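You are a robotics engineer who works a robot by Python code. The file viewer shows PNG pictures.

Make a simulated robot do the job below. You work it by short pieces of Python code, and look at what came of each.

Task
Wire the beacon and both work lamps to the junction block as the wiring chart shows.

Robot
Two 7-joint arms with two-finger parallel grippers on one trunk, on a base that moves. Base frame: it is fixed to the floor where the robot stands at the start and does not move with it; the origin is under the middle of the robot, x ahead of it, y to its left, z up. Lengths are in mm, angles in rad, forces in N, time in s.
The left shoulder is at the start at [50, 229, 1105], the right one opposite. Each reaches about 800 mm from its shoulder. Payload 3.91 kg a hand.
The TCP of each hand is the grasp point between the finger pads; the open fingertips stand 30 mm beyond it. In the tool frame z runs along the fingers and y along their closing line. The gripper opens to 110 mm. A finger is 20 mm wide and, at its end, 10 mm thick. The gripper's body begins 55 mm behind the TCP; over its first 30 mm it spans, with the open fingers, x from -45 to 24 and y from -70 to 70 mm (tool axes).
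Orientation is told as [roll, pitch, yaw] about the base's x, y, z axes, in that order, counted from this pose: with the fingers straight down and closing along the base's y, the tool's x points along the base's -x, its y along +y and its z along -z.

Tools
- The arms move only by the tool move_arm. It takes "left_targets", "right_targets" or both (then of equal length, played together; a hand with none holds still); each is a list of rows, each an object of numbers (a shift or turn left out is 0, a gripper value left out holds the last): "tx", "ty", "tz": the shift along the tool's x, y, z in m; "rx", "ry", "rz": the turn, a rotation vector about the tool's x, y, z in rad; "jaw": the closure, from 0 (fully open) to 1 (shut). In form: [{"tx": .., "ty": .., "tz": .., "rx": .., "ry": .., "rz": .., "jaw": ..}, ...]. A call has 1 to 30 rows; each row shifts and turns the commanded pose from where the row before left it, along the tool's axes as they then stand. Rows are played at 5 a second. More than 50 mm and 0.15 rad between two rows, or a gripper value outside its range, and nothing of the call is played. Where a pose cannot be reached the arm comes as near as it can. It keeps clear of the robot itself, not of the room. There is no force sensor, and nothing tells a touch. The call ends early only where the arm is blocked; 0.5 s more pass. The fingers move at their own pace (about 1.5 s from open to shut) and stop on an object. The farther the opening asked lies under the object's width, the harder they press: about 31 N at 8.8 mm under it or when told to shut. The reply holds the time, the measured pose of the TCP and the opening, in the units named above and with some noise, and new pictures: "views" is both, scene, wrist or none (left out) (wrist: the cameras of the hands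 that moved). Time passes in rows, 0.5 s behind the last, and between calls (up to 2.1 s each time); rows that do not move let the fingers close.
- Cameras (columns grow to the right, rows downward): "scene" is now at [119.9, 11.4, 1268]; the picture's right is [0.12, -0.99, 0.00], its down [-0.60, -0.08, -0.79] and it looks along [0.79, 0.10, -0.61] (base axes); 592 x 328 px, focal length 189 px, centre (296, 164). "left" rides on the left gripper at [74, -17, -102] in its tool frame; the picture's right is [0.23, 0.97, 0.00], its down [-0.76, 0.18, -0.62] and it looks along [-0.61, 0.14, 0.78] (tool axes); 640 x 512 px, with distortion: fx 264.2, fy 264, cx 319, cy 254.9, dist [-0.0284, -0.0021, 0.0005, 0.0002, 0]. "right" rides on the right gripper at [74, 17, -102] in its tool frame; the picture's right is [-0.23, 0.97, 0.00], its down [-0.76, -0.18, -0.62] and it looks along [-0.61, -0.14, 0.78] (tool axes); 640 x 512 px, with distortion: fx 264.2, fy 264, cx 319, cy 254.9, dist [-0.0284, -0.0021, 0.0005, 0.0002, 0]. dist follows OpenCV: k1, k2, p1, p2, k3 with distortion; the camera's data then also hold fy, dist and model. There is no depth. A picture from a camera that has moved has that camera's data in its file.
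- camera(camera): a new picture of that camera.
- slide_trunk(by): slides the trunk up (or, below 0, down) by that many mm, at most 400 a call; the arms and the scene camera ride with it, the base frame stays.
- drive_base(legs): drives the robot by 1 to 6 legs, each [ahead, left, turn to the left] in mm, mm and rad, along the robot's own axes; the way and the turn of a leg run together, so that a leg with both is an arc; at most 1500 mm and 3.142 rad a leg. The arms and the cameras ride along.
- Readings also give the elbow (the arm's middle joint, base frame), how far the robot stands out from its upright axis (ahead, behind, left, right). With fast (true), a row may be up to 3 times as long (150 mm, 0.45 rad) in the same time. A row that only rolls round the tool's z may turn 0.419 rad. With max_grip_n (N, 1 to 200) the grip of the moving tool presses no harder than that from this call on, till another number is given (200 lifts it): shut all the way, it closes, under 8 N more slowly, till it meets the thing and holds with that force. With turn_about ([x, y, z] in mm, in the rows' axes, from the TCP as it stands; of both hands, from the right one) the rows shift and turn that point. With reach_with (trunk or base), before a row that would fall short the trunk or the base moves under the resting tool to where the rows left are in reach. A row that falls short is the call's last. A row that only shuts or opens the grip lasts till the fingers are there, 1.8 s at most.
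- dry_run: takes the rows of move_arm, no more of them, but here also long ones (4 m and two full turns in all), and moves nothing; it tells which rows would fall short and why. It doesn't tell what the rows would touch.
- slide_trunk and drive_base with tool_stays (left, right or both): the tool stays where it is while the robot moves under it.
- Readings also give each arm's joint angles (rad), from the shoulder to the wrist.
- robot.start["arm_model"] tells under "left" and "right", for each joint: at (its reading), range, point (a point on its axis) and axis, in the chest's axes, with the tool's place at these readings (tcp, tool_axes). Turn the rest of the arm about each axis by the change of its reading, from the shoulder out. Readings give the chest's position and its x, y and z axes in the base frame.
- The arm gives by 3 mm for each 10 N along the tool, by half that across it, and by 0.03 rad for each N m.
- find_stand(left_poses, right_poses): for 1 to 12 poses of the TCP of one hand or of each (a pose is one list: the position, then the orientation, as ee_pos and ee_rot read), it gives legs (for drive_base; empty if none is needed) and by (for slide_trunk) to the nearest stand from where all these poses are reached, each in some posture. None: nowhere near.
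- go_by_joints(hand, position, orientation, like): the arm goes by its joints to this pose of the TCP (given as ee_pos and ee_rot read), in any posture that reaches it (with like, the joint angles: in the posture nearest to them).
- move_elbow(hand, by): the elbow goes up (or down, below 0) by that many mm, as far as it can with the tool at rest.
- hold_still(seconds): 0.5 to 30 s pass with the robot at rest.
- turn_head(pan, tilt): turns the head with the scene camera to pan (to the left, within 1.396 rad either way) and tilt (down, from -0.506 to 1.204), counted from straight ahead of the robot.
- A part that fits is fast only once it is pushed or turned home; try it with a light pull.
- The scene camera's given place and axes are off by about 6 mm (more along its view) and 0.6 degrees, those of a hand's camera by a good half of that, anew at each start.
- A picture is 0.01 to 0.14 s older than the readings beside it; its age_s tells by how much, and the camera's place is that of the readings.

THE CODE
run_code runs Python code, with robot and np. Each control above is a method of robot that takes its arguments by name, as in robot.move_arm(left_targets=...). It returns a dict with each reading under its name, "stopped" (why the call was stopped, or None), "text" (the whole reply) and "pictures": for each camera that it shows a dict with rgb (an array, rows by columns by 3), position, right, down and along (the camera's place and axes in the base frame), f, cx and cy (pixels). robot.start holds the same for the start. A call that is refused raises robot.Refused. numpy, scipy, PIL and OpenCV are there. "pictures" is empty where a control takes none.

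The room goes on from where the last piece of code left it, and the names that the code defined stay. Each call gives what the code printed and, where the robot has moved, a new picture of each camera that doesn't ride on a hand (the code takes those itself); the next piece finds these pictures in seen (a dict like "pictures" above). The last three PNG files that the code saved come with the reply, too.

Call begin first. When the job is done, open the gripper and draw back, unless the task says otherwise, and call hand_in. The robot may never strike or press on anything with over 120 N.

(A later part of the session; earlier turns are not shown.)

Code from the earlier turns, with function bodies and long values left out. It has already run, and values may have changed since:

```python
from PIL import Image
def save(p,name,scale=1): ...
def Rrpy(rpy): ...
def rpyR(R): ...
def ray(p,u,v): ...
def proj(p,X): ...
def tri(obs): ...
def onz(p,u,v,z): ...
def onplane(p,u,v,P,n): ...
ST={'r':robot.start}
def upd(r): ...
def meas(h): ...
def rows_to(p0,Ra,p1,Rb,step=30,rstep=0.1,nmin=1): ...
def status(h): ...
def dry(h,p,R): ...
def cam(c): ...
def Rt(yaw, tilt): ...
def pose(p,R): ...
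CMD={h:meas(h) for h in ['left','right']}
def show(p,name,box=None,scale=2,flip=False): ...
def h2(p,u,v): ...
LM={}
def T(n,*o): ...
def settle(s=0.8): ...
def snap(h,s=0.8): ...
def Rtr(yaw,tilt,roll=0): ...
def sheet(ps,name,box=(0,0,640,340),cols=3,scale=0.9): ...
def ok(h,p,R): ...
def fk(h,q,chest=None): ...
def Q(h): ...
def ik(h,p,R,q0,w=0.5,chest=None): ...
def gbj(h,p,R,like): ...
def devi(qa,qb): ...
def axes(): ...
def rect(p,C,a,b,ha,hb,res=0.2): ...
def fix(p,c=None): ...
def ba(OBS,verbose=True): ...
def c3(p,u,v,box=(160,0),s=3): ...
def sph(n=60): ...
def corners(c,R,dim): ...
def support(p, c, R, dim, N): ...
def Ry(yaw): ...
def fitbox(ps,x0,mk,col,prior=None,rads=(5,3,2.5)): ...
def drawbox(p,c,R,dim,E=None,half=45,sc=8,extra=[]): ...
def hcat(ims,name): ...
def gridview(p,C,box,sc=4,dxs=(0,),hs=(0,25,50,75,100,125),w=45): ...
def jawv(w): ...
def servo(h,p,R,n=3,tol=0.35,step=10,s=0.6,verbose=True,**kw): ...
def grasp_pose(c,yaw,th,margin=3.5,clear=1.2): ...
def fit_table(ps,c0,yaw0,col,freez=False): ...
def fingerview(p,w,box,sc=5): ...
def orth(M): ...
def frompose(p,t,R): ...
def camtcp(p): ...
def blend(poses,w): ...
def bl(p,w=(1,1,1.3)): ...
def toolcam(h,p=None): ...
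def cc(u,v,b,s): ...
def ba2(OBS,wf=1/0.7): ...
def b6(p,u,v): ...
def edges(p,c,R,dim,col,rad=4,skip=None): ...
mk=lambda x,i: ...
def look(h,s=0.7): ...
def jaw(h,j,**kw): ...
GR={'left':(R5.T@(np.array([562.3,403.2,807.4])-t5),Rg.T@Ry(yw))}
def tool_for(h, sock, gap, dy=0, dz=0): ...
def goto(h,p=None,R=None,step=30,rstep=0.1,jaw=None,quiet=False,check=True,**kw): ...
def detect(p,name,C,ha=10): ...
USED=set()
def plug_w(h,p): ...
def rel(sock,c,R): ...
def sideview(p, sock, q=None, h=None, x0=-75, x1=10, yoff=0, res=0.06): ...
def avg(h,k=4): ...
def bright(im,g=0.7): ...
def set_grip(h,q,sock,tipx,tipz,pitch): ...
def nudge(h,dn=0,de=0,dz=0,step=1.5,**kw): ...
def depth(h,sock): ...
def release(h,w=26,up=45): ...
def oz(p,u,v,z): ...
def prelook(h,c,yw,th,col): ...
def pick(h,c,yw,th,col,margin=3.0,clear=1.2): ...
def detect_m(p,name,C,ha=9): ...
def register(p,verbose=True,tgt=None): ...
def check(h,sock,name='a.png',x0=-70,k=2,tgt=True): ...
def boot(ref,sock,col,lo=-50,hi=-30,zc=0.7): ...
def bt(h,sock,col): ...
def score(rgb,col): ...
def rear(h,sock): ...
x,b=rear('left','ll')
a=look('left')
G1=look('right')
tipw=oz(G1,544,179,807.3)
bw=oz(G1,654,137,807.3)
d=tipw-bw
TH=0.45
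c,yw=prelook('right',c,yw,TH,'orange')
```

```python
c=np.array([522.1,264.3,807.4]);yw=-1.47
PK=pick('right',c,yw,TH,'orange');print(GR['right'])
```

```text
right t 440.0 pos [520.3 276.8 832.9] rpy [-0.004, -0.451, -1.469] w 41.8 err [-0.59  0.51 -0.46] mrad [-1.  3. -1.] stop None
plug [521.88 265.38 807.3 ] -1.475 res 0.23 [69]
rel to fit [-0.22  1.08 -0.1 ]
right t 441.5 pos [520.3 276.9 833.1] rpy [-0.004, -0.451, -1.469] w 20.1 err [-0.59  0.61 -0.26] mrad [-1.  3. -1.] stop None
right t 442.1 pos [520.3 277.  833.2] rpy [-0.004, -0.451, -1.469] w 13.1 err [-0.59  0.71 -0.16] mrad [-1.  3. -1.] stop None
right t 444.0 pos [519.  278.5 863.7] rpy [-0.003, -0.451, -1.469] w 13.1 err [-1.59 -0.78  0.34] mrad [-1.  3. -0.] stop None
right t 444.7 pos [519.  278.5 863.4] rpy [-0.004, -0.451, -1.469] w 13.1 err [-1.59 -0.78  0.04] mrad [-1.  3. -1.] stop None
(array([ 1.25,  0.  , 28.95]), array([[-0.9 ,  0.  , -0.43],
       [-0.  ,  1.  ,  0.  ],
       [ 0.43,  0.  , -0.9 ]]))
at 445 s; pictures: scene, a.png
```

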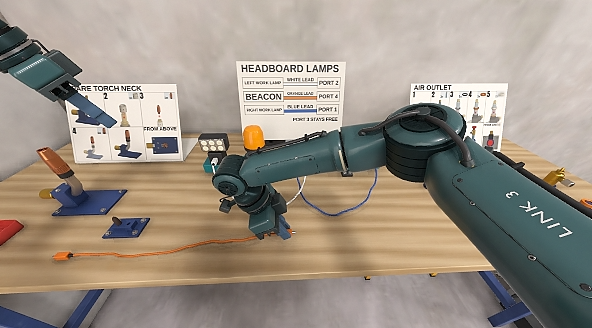

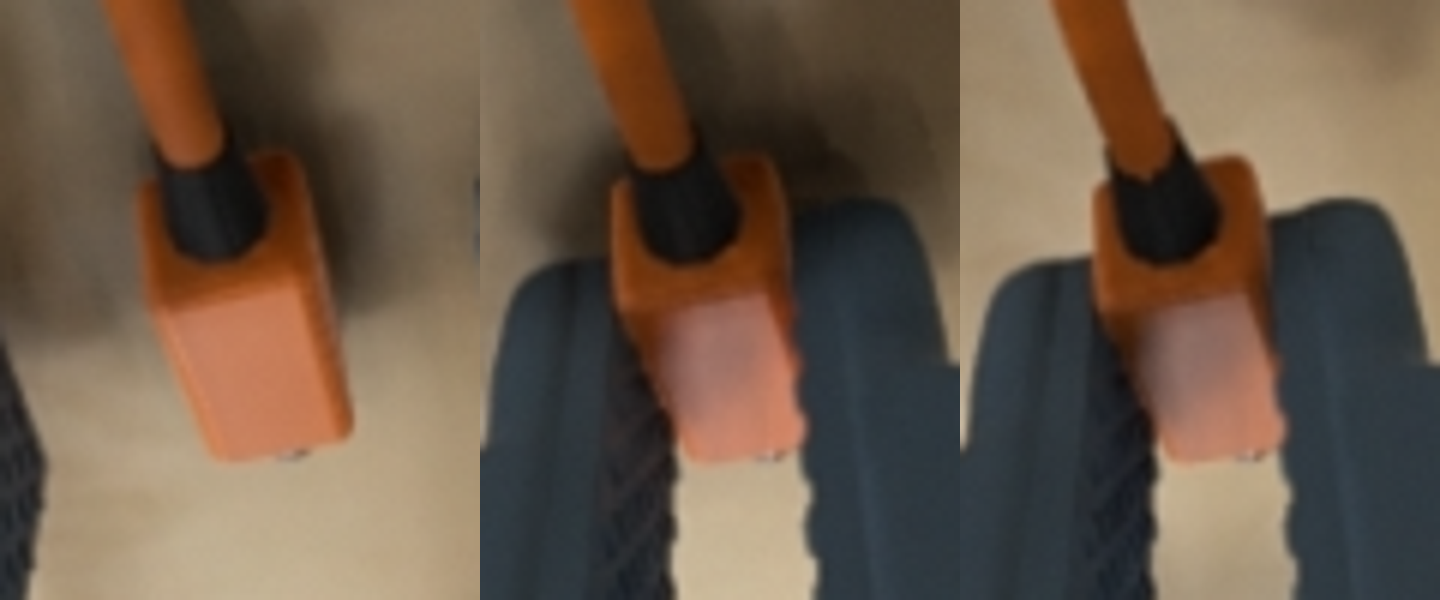

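```python
goto('right',[500,160,870],Rt(-1.45,TH),step=12)
s1=cam('scene')
goto('right',[500,20,875],Rt(-1.45,TH),step=12)
s2=cam('scene')
sheet([s1,s2],'a.png',box=(20,130,420,300),cols=1,scale=3.5)
```

```text
right t 447.4 pos [499.3 159.3 870.7] rpy [-0.002, -0.45, -1.45] w 13.1 err [-0.7 -0.7  0.7] mrad [-0.  2. -1.] stop None
right t 450.3 pos [498.7  19.6 876.8] rpy [-0.004, -0.451, -1.449] w 13.1 err [-1.3 -0.4  1.8] mrad [-1.  3. -1.] stop None
at 450 s; pictures: scene, a.png
```

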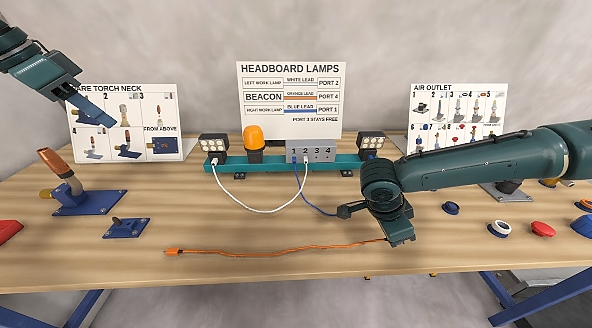

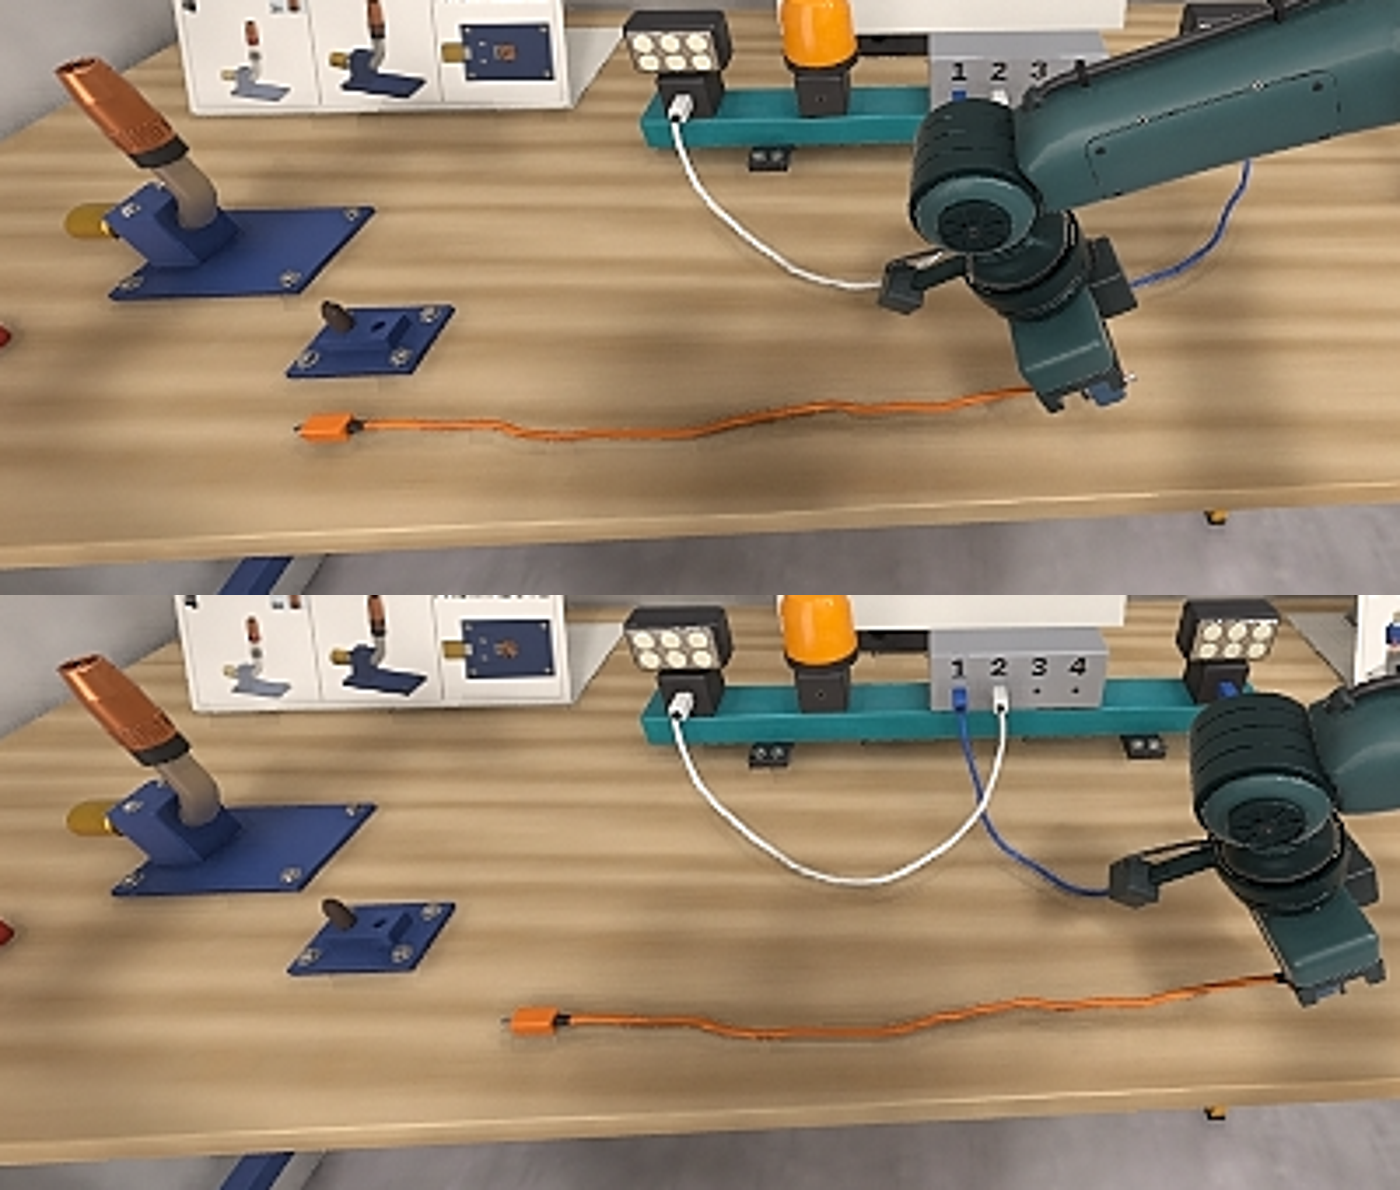

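```python
goto('right',[540,60,930],Rt(-0.9,TH),step=14)
goto('right',[660,120,925],Rt(-0.15,TH),step=14)
p,R=tool_for('right','p4',20);goto('right',p,R,step=12);print(Q('right'),ok('right',*tool_for('right','p4',-18)))
s=cam('scene')
goto('left',[660,400,1030],Rt(-1.1,0.7),jaw=jawv(85))
goto('left',[705,265,960],Rt(-1.25,0.7))
goto('left',[712,258,935],Rt(-1.25,0.7),step=10)
a,b=check('right','p4',x0=-75);show(b,'b.png')
```

```text
right t 452.0 pos [538.9  59.7 931.5] rpy [0.001, -0.457, -0.901] w 13.1 err [-1.1 -0.3  1.5] mrad [-5. -5. -1.] stop None
right t 454.6 pos [659.3 120.3 924.5] rpy [-0.001, -0.447, -0.147] w 13.1 err [-0.7  0.3 -0.5] mrad [-0.  3.  3.] stop None
right t 456.8 pos [749.2 128.9 900.9] rpy [-0.004, -0.449, 0.048] w 13.1 err [-0.33  0.84 -0.26] mrad [-4.  1.  0.] stop None
[ 1.75  0.37 -1.99  1.26  1.48 -1.    0.92] True
left t 459.0 pos [ 662.7  401.  1029.4] rpy [-0.006, -0.7, -1.094] w 84.4 err [ 2.7  1.  -0.6] mrad [-2.  4.  2.] stop None
left t 460.6 pos [706.2 265.3 959.3] rpy [-0.007, -0.701, -1.245] w 84.4 err [ 1.2  0.3 -0.7] mrad [-3.  5.  0.] stop None
left t 461.5 pos [713.4 259.9 933.5] rpy [-0.007, -0.701, -1.245] w 84.4 err [ 1.4  1.9 -1.5] mrad [-3.  5.  0.] stop None
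tgt score 0.99 [-0.01  0.2   0.5 ]
reg right ['p3', 'p4'] [-0.27 -0.17 -0.35 -0.18  0.16  0.04] res/sig [ 0.1 -0.5 -0.1  0.1]
tgt score 0.59 [ 0.16 -3.4  -1.2 ]
reg left [] [0. 0. 0. 0. 0. 0.] res/sig []
gap,dy,dz [20.46 -0.07 -0.34] ang [0.0, -0.001] T-CMD [-0.43 -0.   -0.3 ] w 13.0
at 464 s; pictures: scene, a.png, dbg.png, b.png
```

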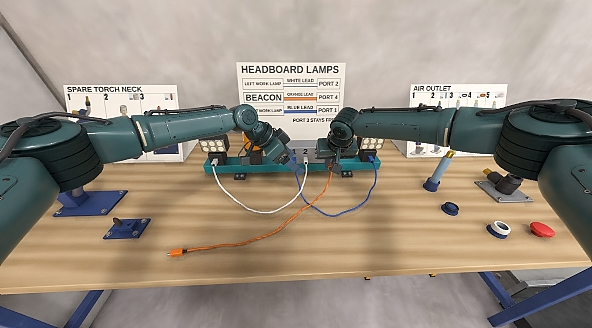

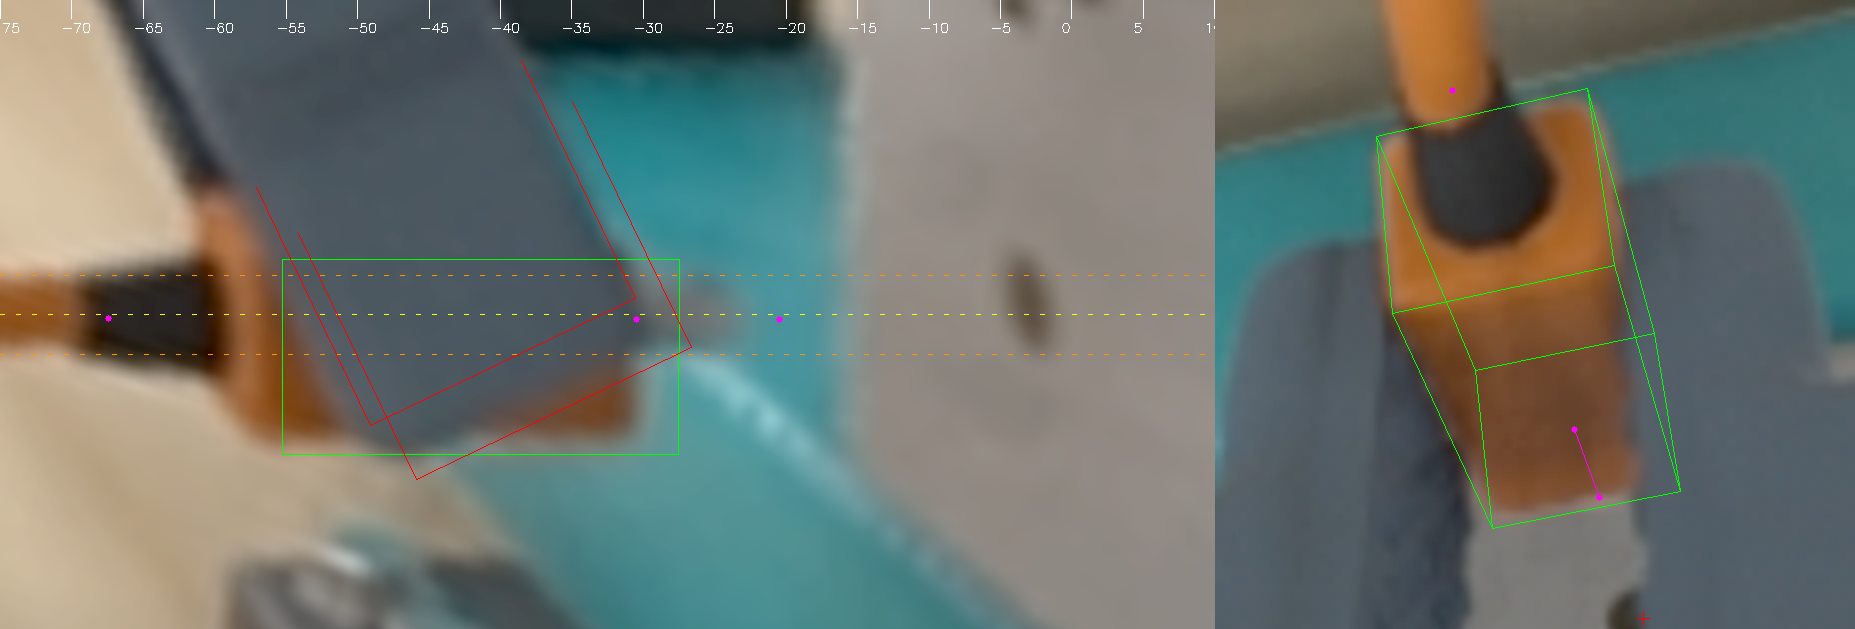

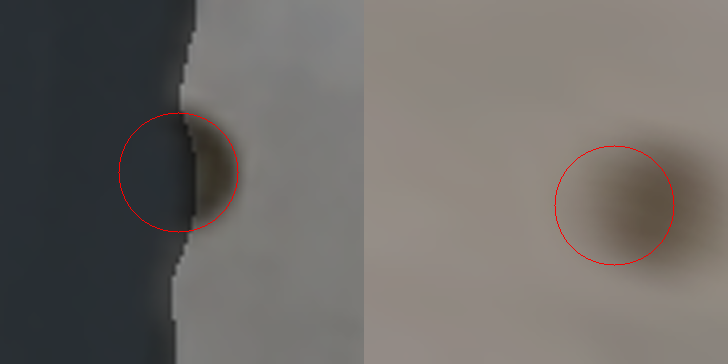

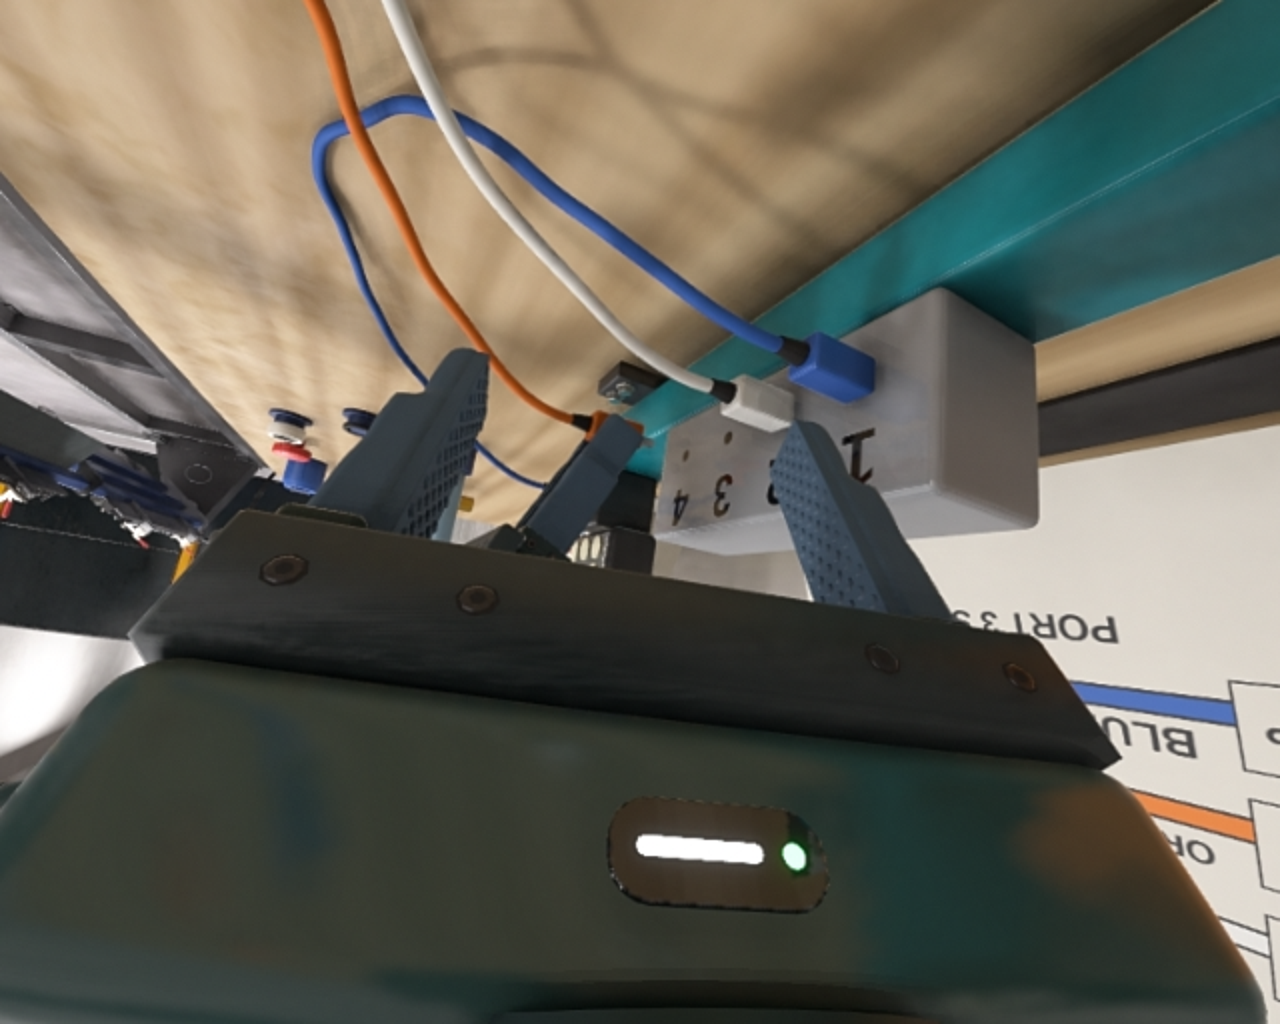

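```python
_register=register
def register(p,verbose=True,tgt=None):
    p=dict(p);sh=[]
    for nme,C in LM.items():
        if nme in USED: continue
        d=detect(p,nme,C,15)
        if d is not None and d[1]>(0.88 if nme[0]=='p' else 0.7):
            o,dd=ray(p,*d[0]);v=C-o;sh.append(v-dd*(v@dd))
    if sh:
        s=np.mean(sh,0)
        if np.linalg.norm(s)>1.2:
            p['position']=p['position']+s*0.8;p['T']=(p['T'][0]+s*0.8,p['T'][1])
    return _register(p,verbose,tgt)
nudge('right',14,0.2,0.45,step=2.5)
a,b=check('right','p4')
```

```text
tgt score 0.95 [-0.   0.1  1. ]
reg right ['p3', 'p4'] [-0.62 -0.04 -0.57  0.33  0.27 -0.15] res/sig [ 0.8  0.8 -0.4 -0.5]
tgt score 0.97 [ 0.06 -1.3  -0.1 ]
reg left ['p3', 'p4'] [ 0.41  0.23 -0.15  0.4  -0.06  0.5 ] res/sig [-0.4  0.7  0.4 -0.4]
gap,dy,dz [ 6.24 -0.61  0.21] ang [-0.0, -0.001] T-CMD [-0.17 -0.75 -0.19] w 13.0
at 468 s; pictures: scene, a.png, dbg.png
```

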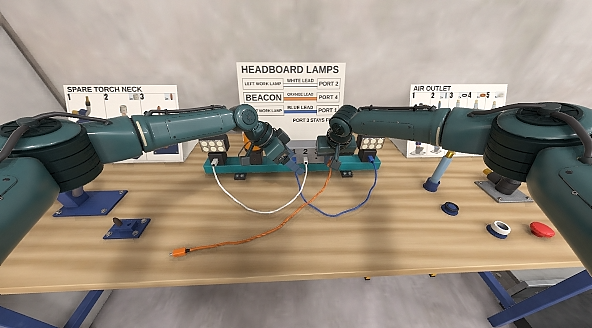

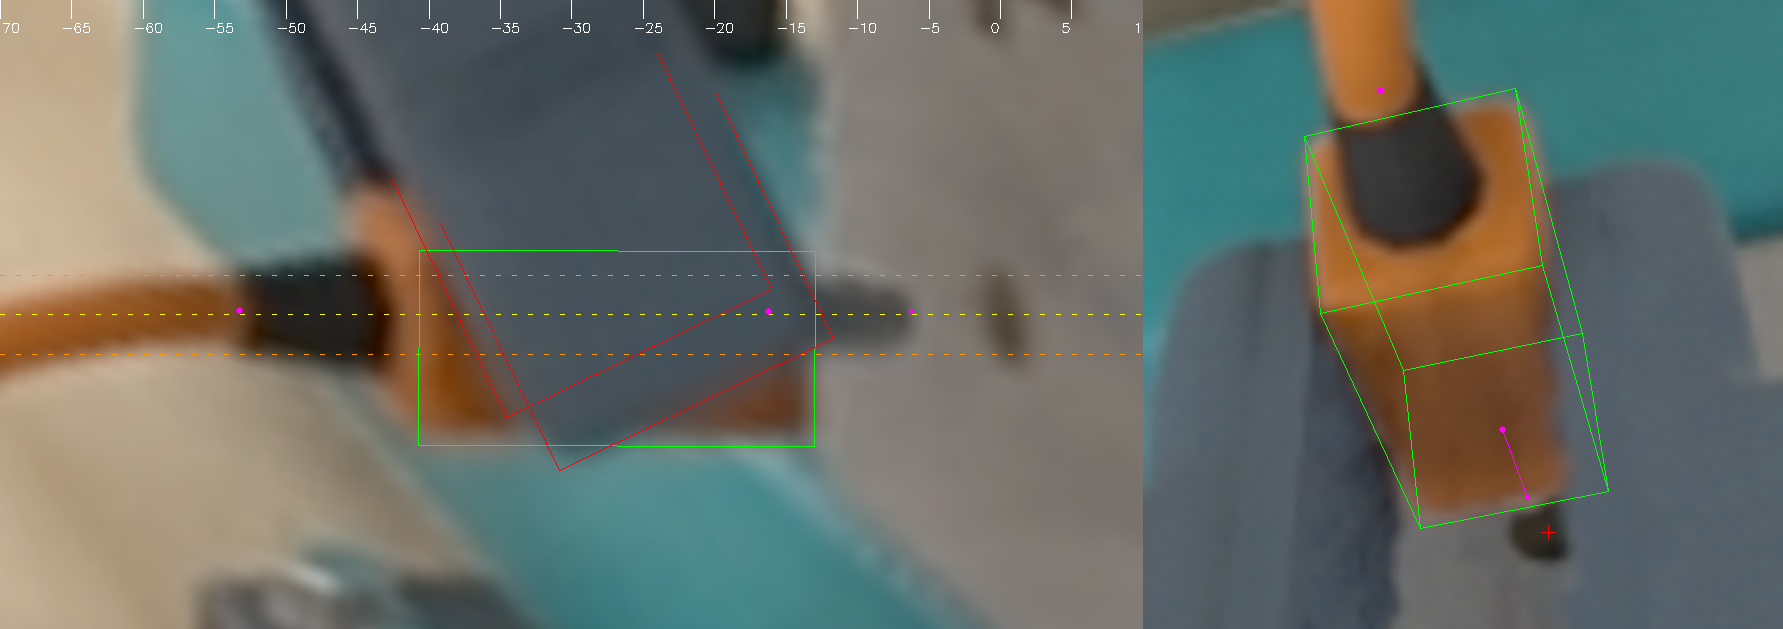

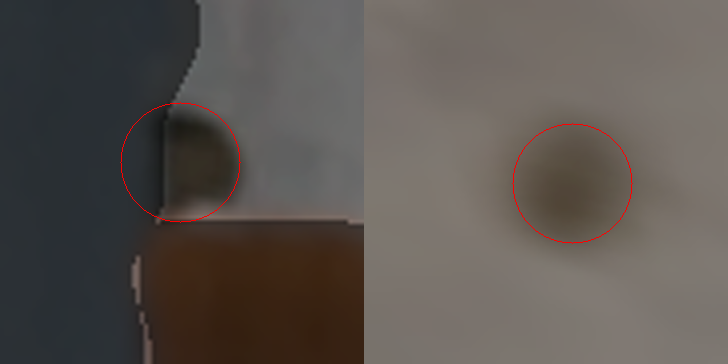

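```python
nudge('right',2,0.55,0,step=1.5)
nudge('right',9,0,0,step=1.3)
a,b=check('right','p4',tgt=False)
```

```text
gap,dy,dz [-3.63  0.34  0.25] ang [-0.002, -0.004] T-CMD [-1.24 -0.31 -0.06] w 13.0
at 473 s; pictures: scene, a.png
```

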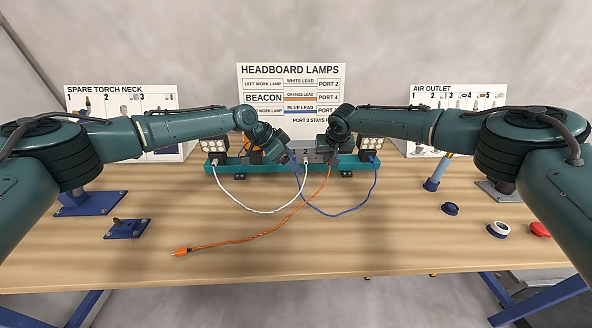

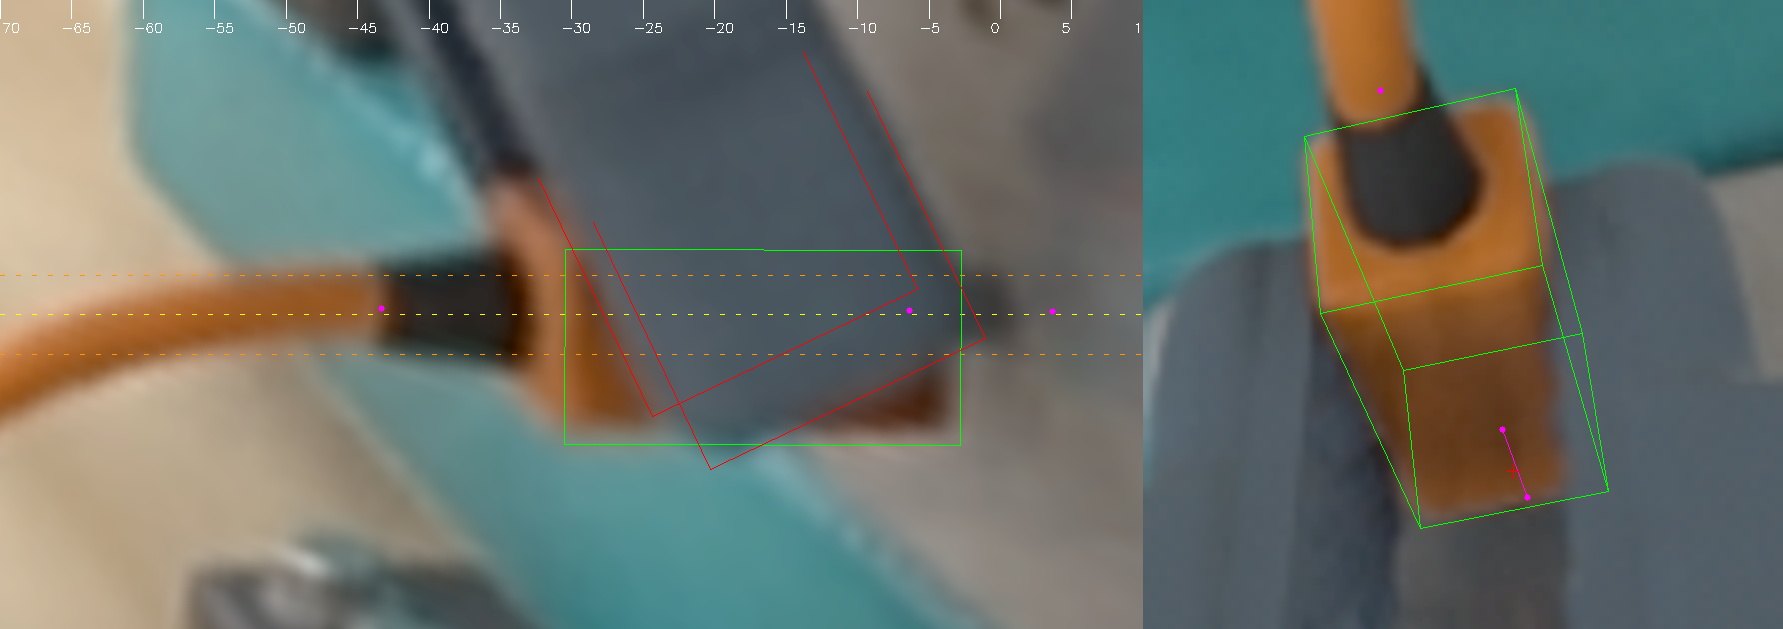

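```python
def trk(h,ref,sock):
    x=boot(ref,sock,'orange',zc=0.3);n,e,z=axes();print('boot end',x,'reading lag',round(float((CMD[h][0]-meas(h)[0])@n),1),'w',ST['r'][h+'_gripper_width'])
trk('right',b,'p4')
for d in [6,3,2,1.5,-6.8,-2.2,7,-4.8]:
    nudge('right',d,step=1.2);print(d,end=' ');trk('right',b,'p4')
a,b=check('right','p4',tgt=False)
```

```text
boot end -32.56 reading lag 1.1 w 13.0
6 boot end -38.4 reading lag 4.3 w 13.0
3 boot end -34.87 reading lag 4.2 w 13.0
2 boot end -34.49 reading lag 6.1 w 13.0
1.5 boot end -34.06 reading lag 7.4 w 13.0
-6.8 boot end -34.84 reading lag 1.0 w 13.0
-2.2 boot end -35.2 reading lag -1.0 w 13.0
7 boot end -34.24 reading lag 5.6 w 13.0
-4.8 boot end -34.77 reading lag 1.0 w 13.0
gap,dy,dz [-9.6   0.33  0.36] ang [-0.001, -0.004] T-CMD [-0.97 -0.34  0.07] w 13.0
at 489 s; pictures: scene, a.png
```

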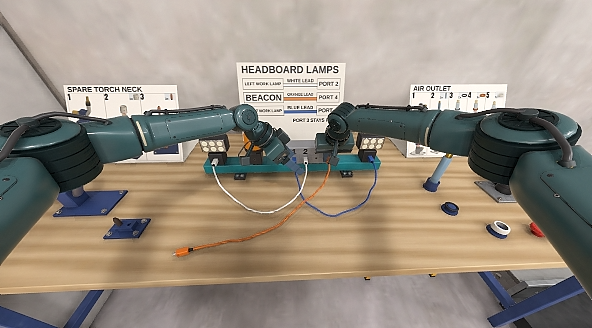

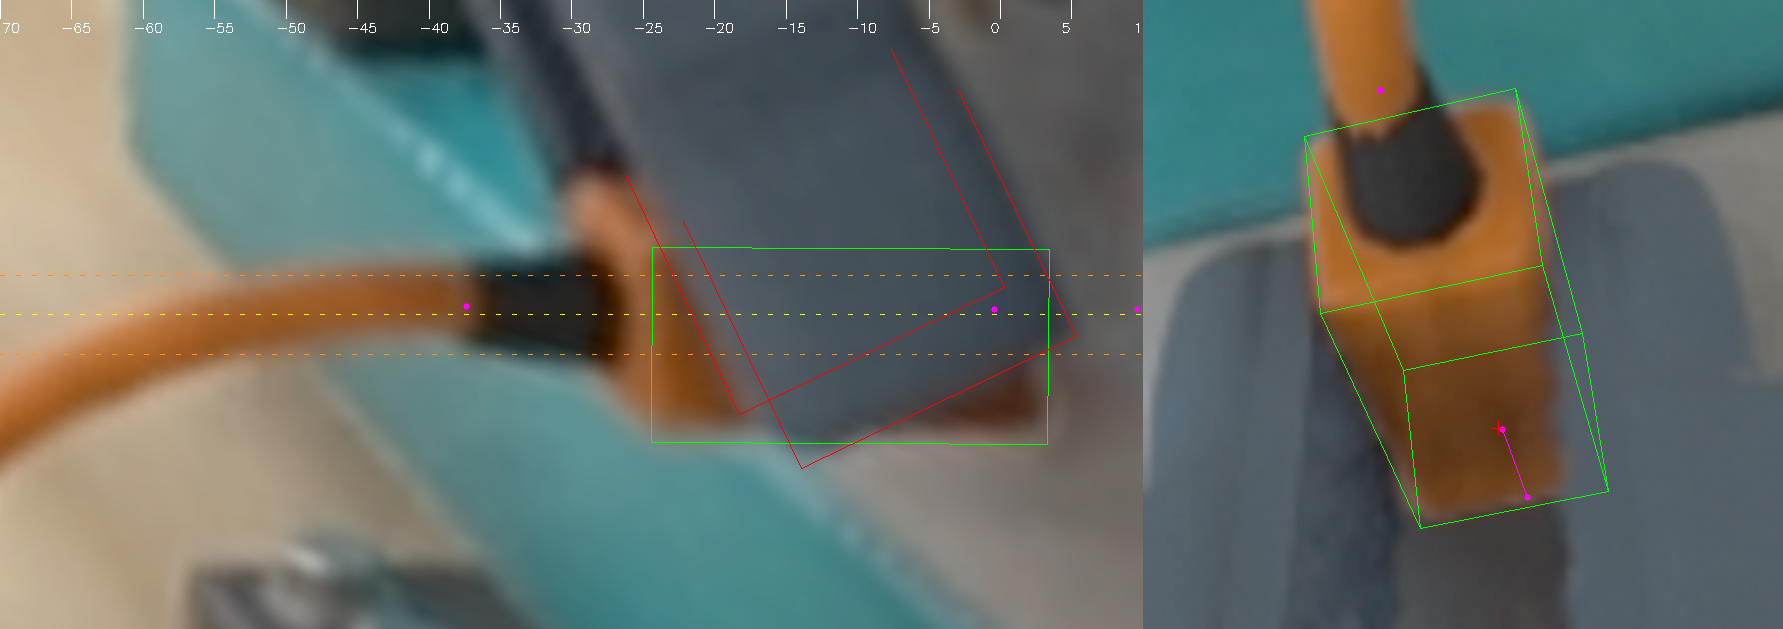

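```python
release('right');USED.add('p4')
b=register(avg('left',2));Image.fromarray(bright(sideview(b,'p4',x0=-70))).save('a.png')
goto('right',[680,80,1020],Rt(0.3,0.5))
goto('left',[680,300,990],Rt(-1.1,0.6))
goto('left',[560,480,990],Rt(-0.4,0.2))
goto('left',[520,510,960],Rt(0,0.1))
H1=look('left');show(H1,'b.png')
```

```text
right t 489.2 pos [781.6 130.1 903. ] rpy [-0.005, -0.451, 0.047] w 25.8 err [ 1.44 -0.13  1.39] mrad [-4. -1. -1.] stop None
right t 491.6 pos [751.9 127.7 944.1] rpy [-0.005, -0.452, 0.047] w 25.8 err [-0.71 -1.25  1.97] mrad [-4. -2. -1.] stop None
reg left ['p3'] [ 0.22  0.19 -0.06  0.11 -0.05  0.23] res/sig [ 0.2 -0. ]
right t 494.0 pos [ 678.9   80.3 1020.6] rpy [-0.006, -0.501, 0.3] w 25.8 err [-1.1  0.3  0.6] mrad [-5. -3. -3.] stop None
left t 495.5 pos [681.6 300.5 988.9] rpy [-0.003, -0.606, -1.105] w 84.4 err [ 1.6  0.5 -1.1] mrad [-6. -1. -7.] stop None
left t 497.8 pos [561.6 480.  989.6] rpy [0.002, -0.196, -0.402] w 84.4 err [ 1.6  0.  -0.4] mrad [ 3.  3. -2.] stop None
left t 499.2 pos [522.1 510.5 960.8] rpy [0.001, -0.098, -0.004] w 84.4 err [2.1 0.5 0.8] mrad [ 1.  2. -4.] stop None
at 500 s; pictures: scene, a.png, b.png
```

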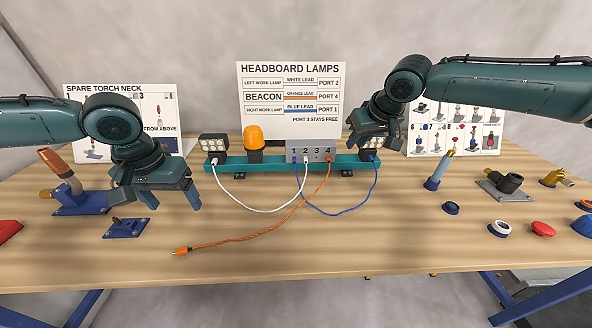

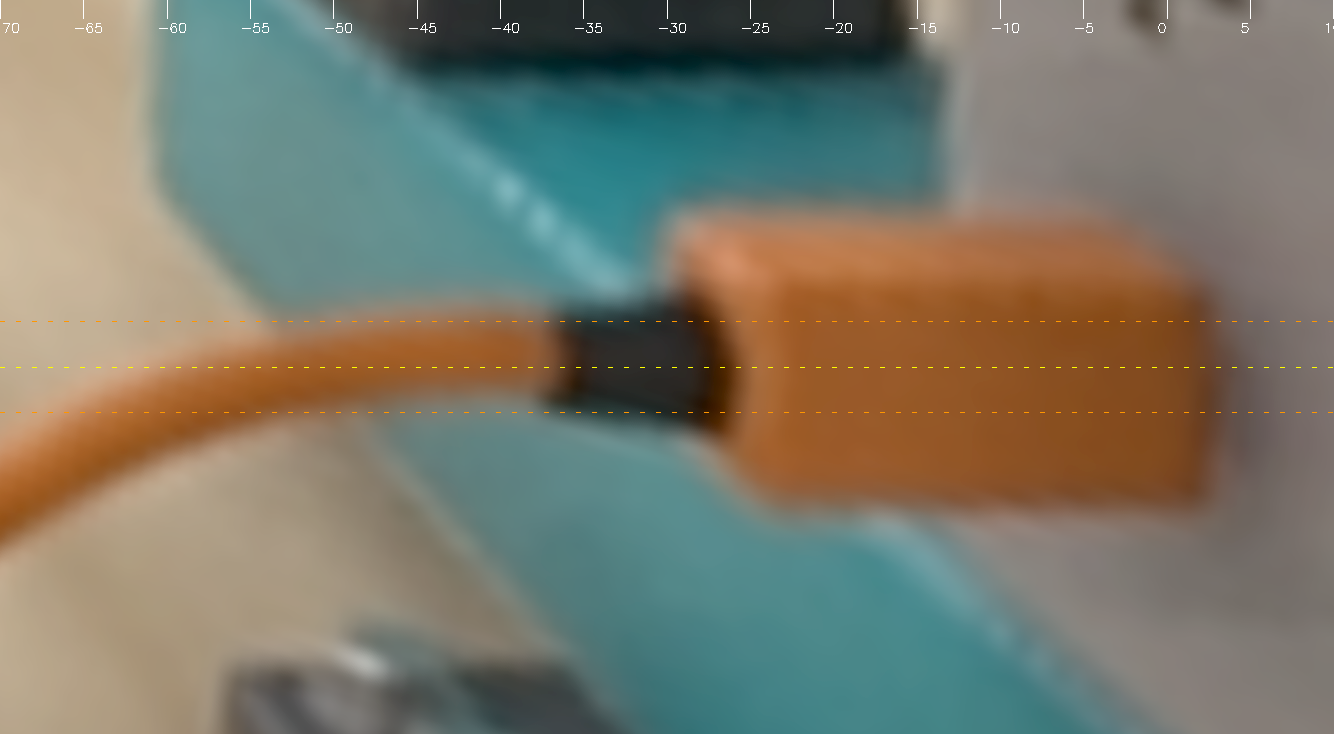

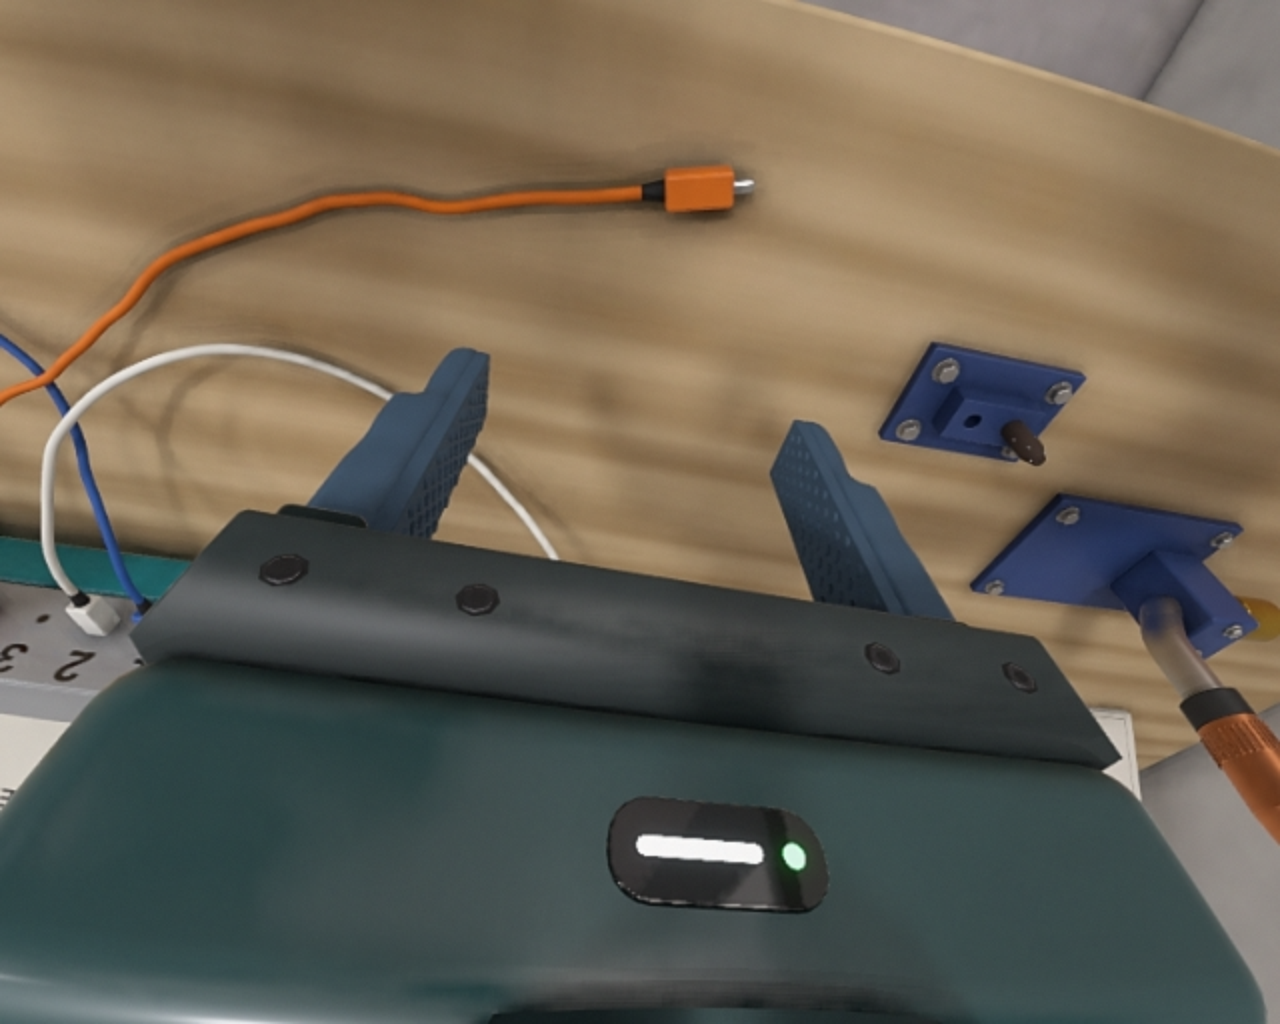

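```python
tipw=oz(H1,755,185,807.3);bw=oz(H1,642,193,807.3);print(tipw,bw,np.linalg.norm(tipw-bw))
d=tipw-bw;yw=np.arctan2(d[1],d[0]);print(yw)
c=(tipw+bw)/2
TH=0.53
goto('left',[500,515,940],Rt(0.9,0.15),jaw=jawv(42))
for y_ in [yw,yw-0.1,yw-0.2]:
    if ok('left',*grasp_pose(c,y_,TH)): break
goto('left',[c[0],c[1],910],Rt(y_,0.15));print(Q('left'),y_)
c,yw2=prelook('left',c,y_,TH,'orange');print(Q('left'))
```

```text
[482.64 546.61 807.3 ] [496.35 501.87 807.3 ] 46.78578798209508
1.8680921032332156
left t 502.3 pos [503.5 515.2 940. ] rpy [0.004, -0.15, 0.898] w 42.3 err [3.5 0.2 0. ] mrad [ 2.  3. -1.] stop None
left t 504.7 pos [491.2 524.1 909.8] rpy [-0.001, -0.152, 1.864] w 42.3 err [ 1.71 -0.14 -0.2 ] mrad [ 2. -0. -4.] stop None
[ 2.05  0.99 -2.15  2.1   1.67 -1.44  2.88] 1.8680921032332156
left t 505.6 pos [491.3 525.2 884.9] rpy [0.001, -0.102, 1.867] w 42.3 err [ 2.16 -0.19  1.66] mrad [ 2.  2. -1.] stop None
left t 508.4 pos [496.9 512.5 857.7] rpy [0.006, -0.529, 1.864] w 42.3 err [ 3.37  1.45 -0.54] mrad [-2.  5. -1.] stop None
plug [490.09 525.8  807.3 ] 1.957 res 0.78 [55]
plug [488.83 525.15 807.51] 1.895 res 0.55 [47, 60]
[ 1.35  0.79 -1.57  1.94  1.3  -2.    3.01]
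at 509 s; pictures: scene, a.png, b.png
```

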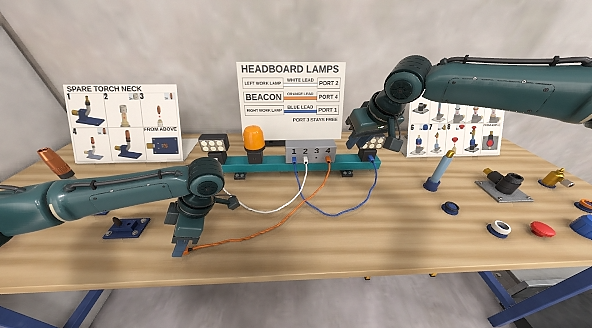

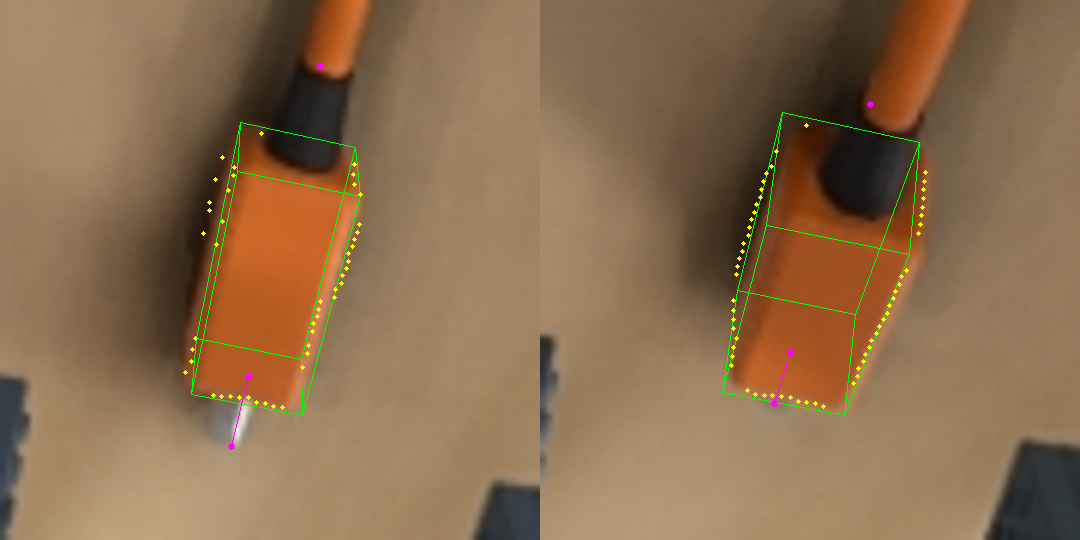

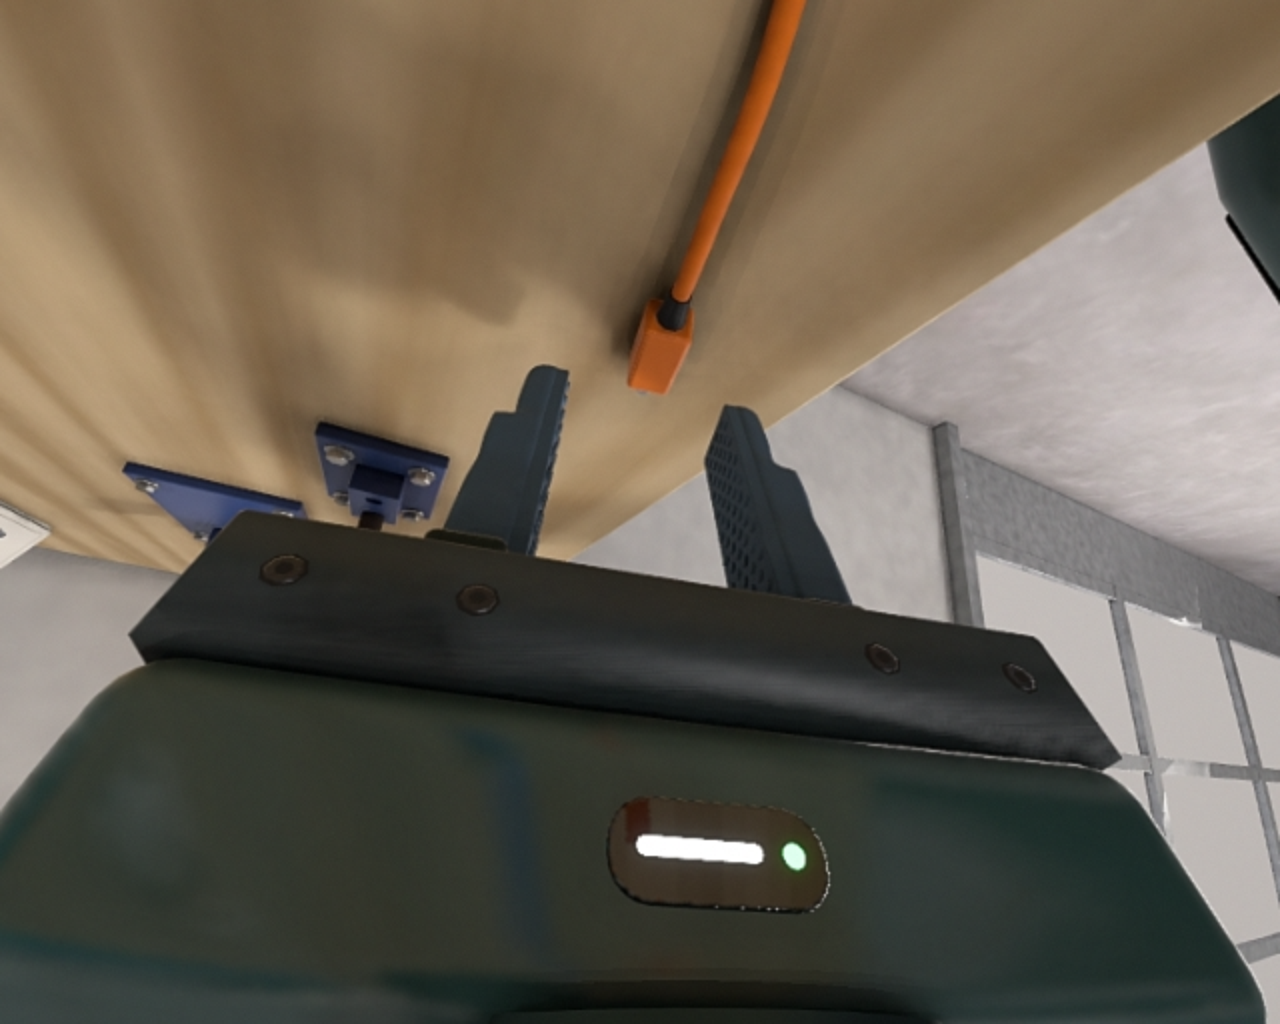

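```python
print(ST['r']['left_elbow'])
TH=0.5;yw=1.72;c=np.array([489.0,524.8,807.4])
pg,Rg=grasp_pose(c,yw,TH,margin=3.0,clear=1.2)
goto('left',pg+[0,0,22],Rg,rstep=0.05)
a=look('left');status('left');print(Q('left'),ST['r']['left_elbow'],a['T'][0]-CMD['left'][0])
c_,yw_,ims=fit_table([a],c,1.85,'orange');hcat(ims,'a.png');show(a,'b.png')
```

```text
[388.9, 687.7, 1053.6]
left t 510.2 pos [493.3 512.3 855.4] rpy [-0.001, -0.5, 1.72] w 42.3 err [2.34 0.51 0.28] mrad [ 0. -1. -0.] stop None
left t 510.9 pos [493.3 512.2 855.4] rpy [-0.001, -0.5, 1.72] w 42.3 err [2.34 0.41 0.28] mrad [ 0. -1. -0.] stop None
[ 1.43  0.81 -1.69  2.01  1.28 -1.9   2.93] [384.7, 691.4, 1071.4] [0.81 0.38 0.02]
plug [488.82 525.65 807.3 ] 1.876 res 0.61 [62]
at 511 s; pictures: scene, a.png, b.png
```

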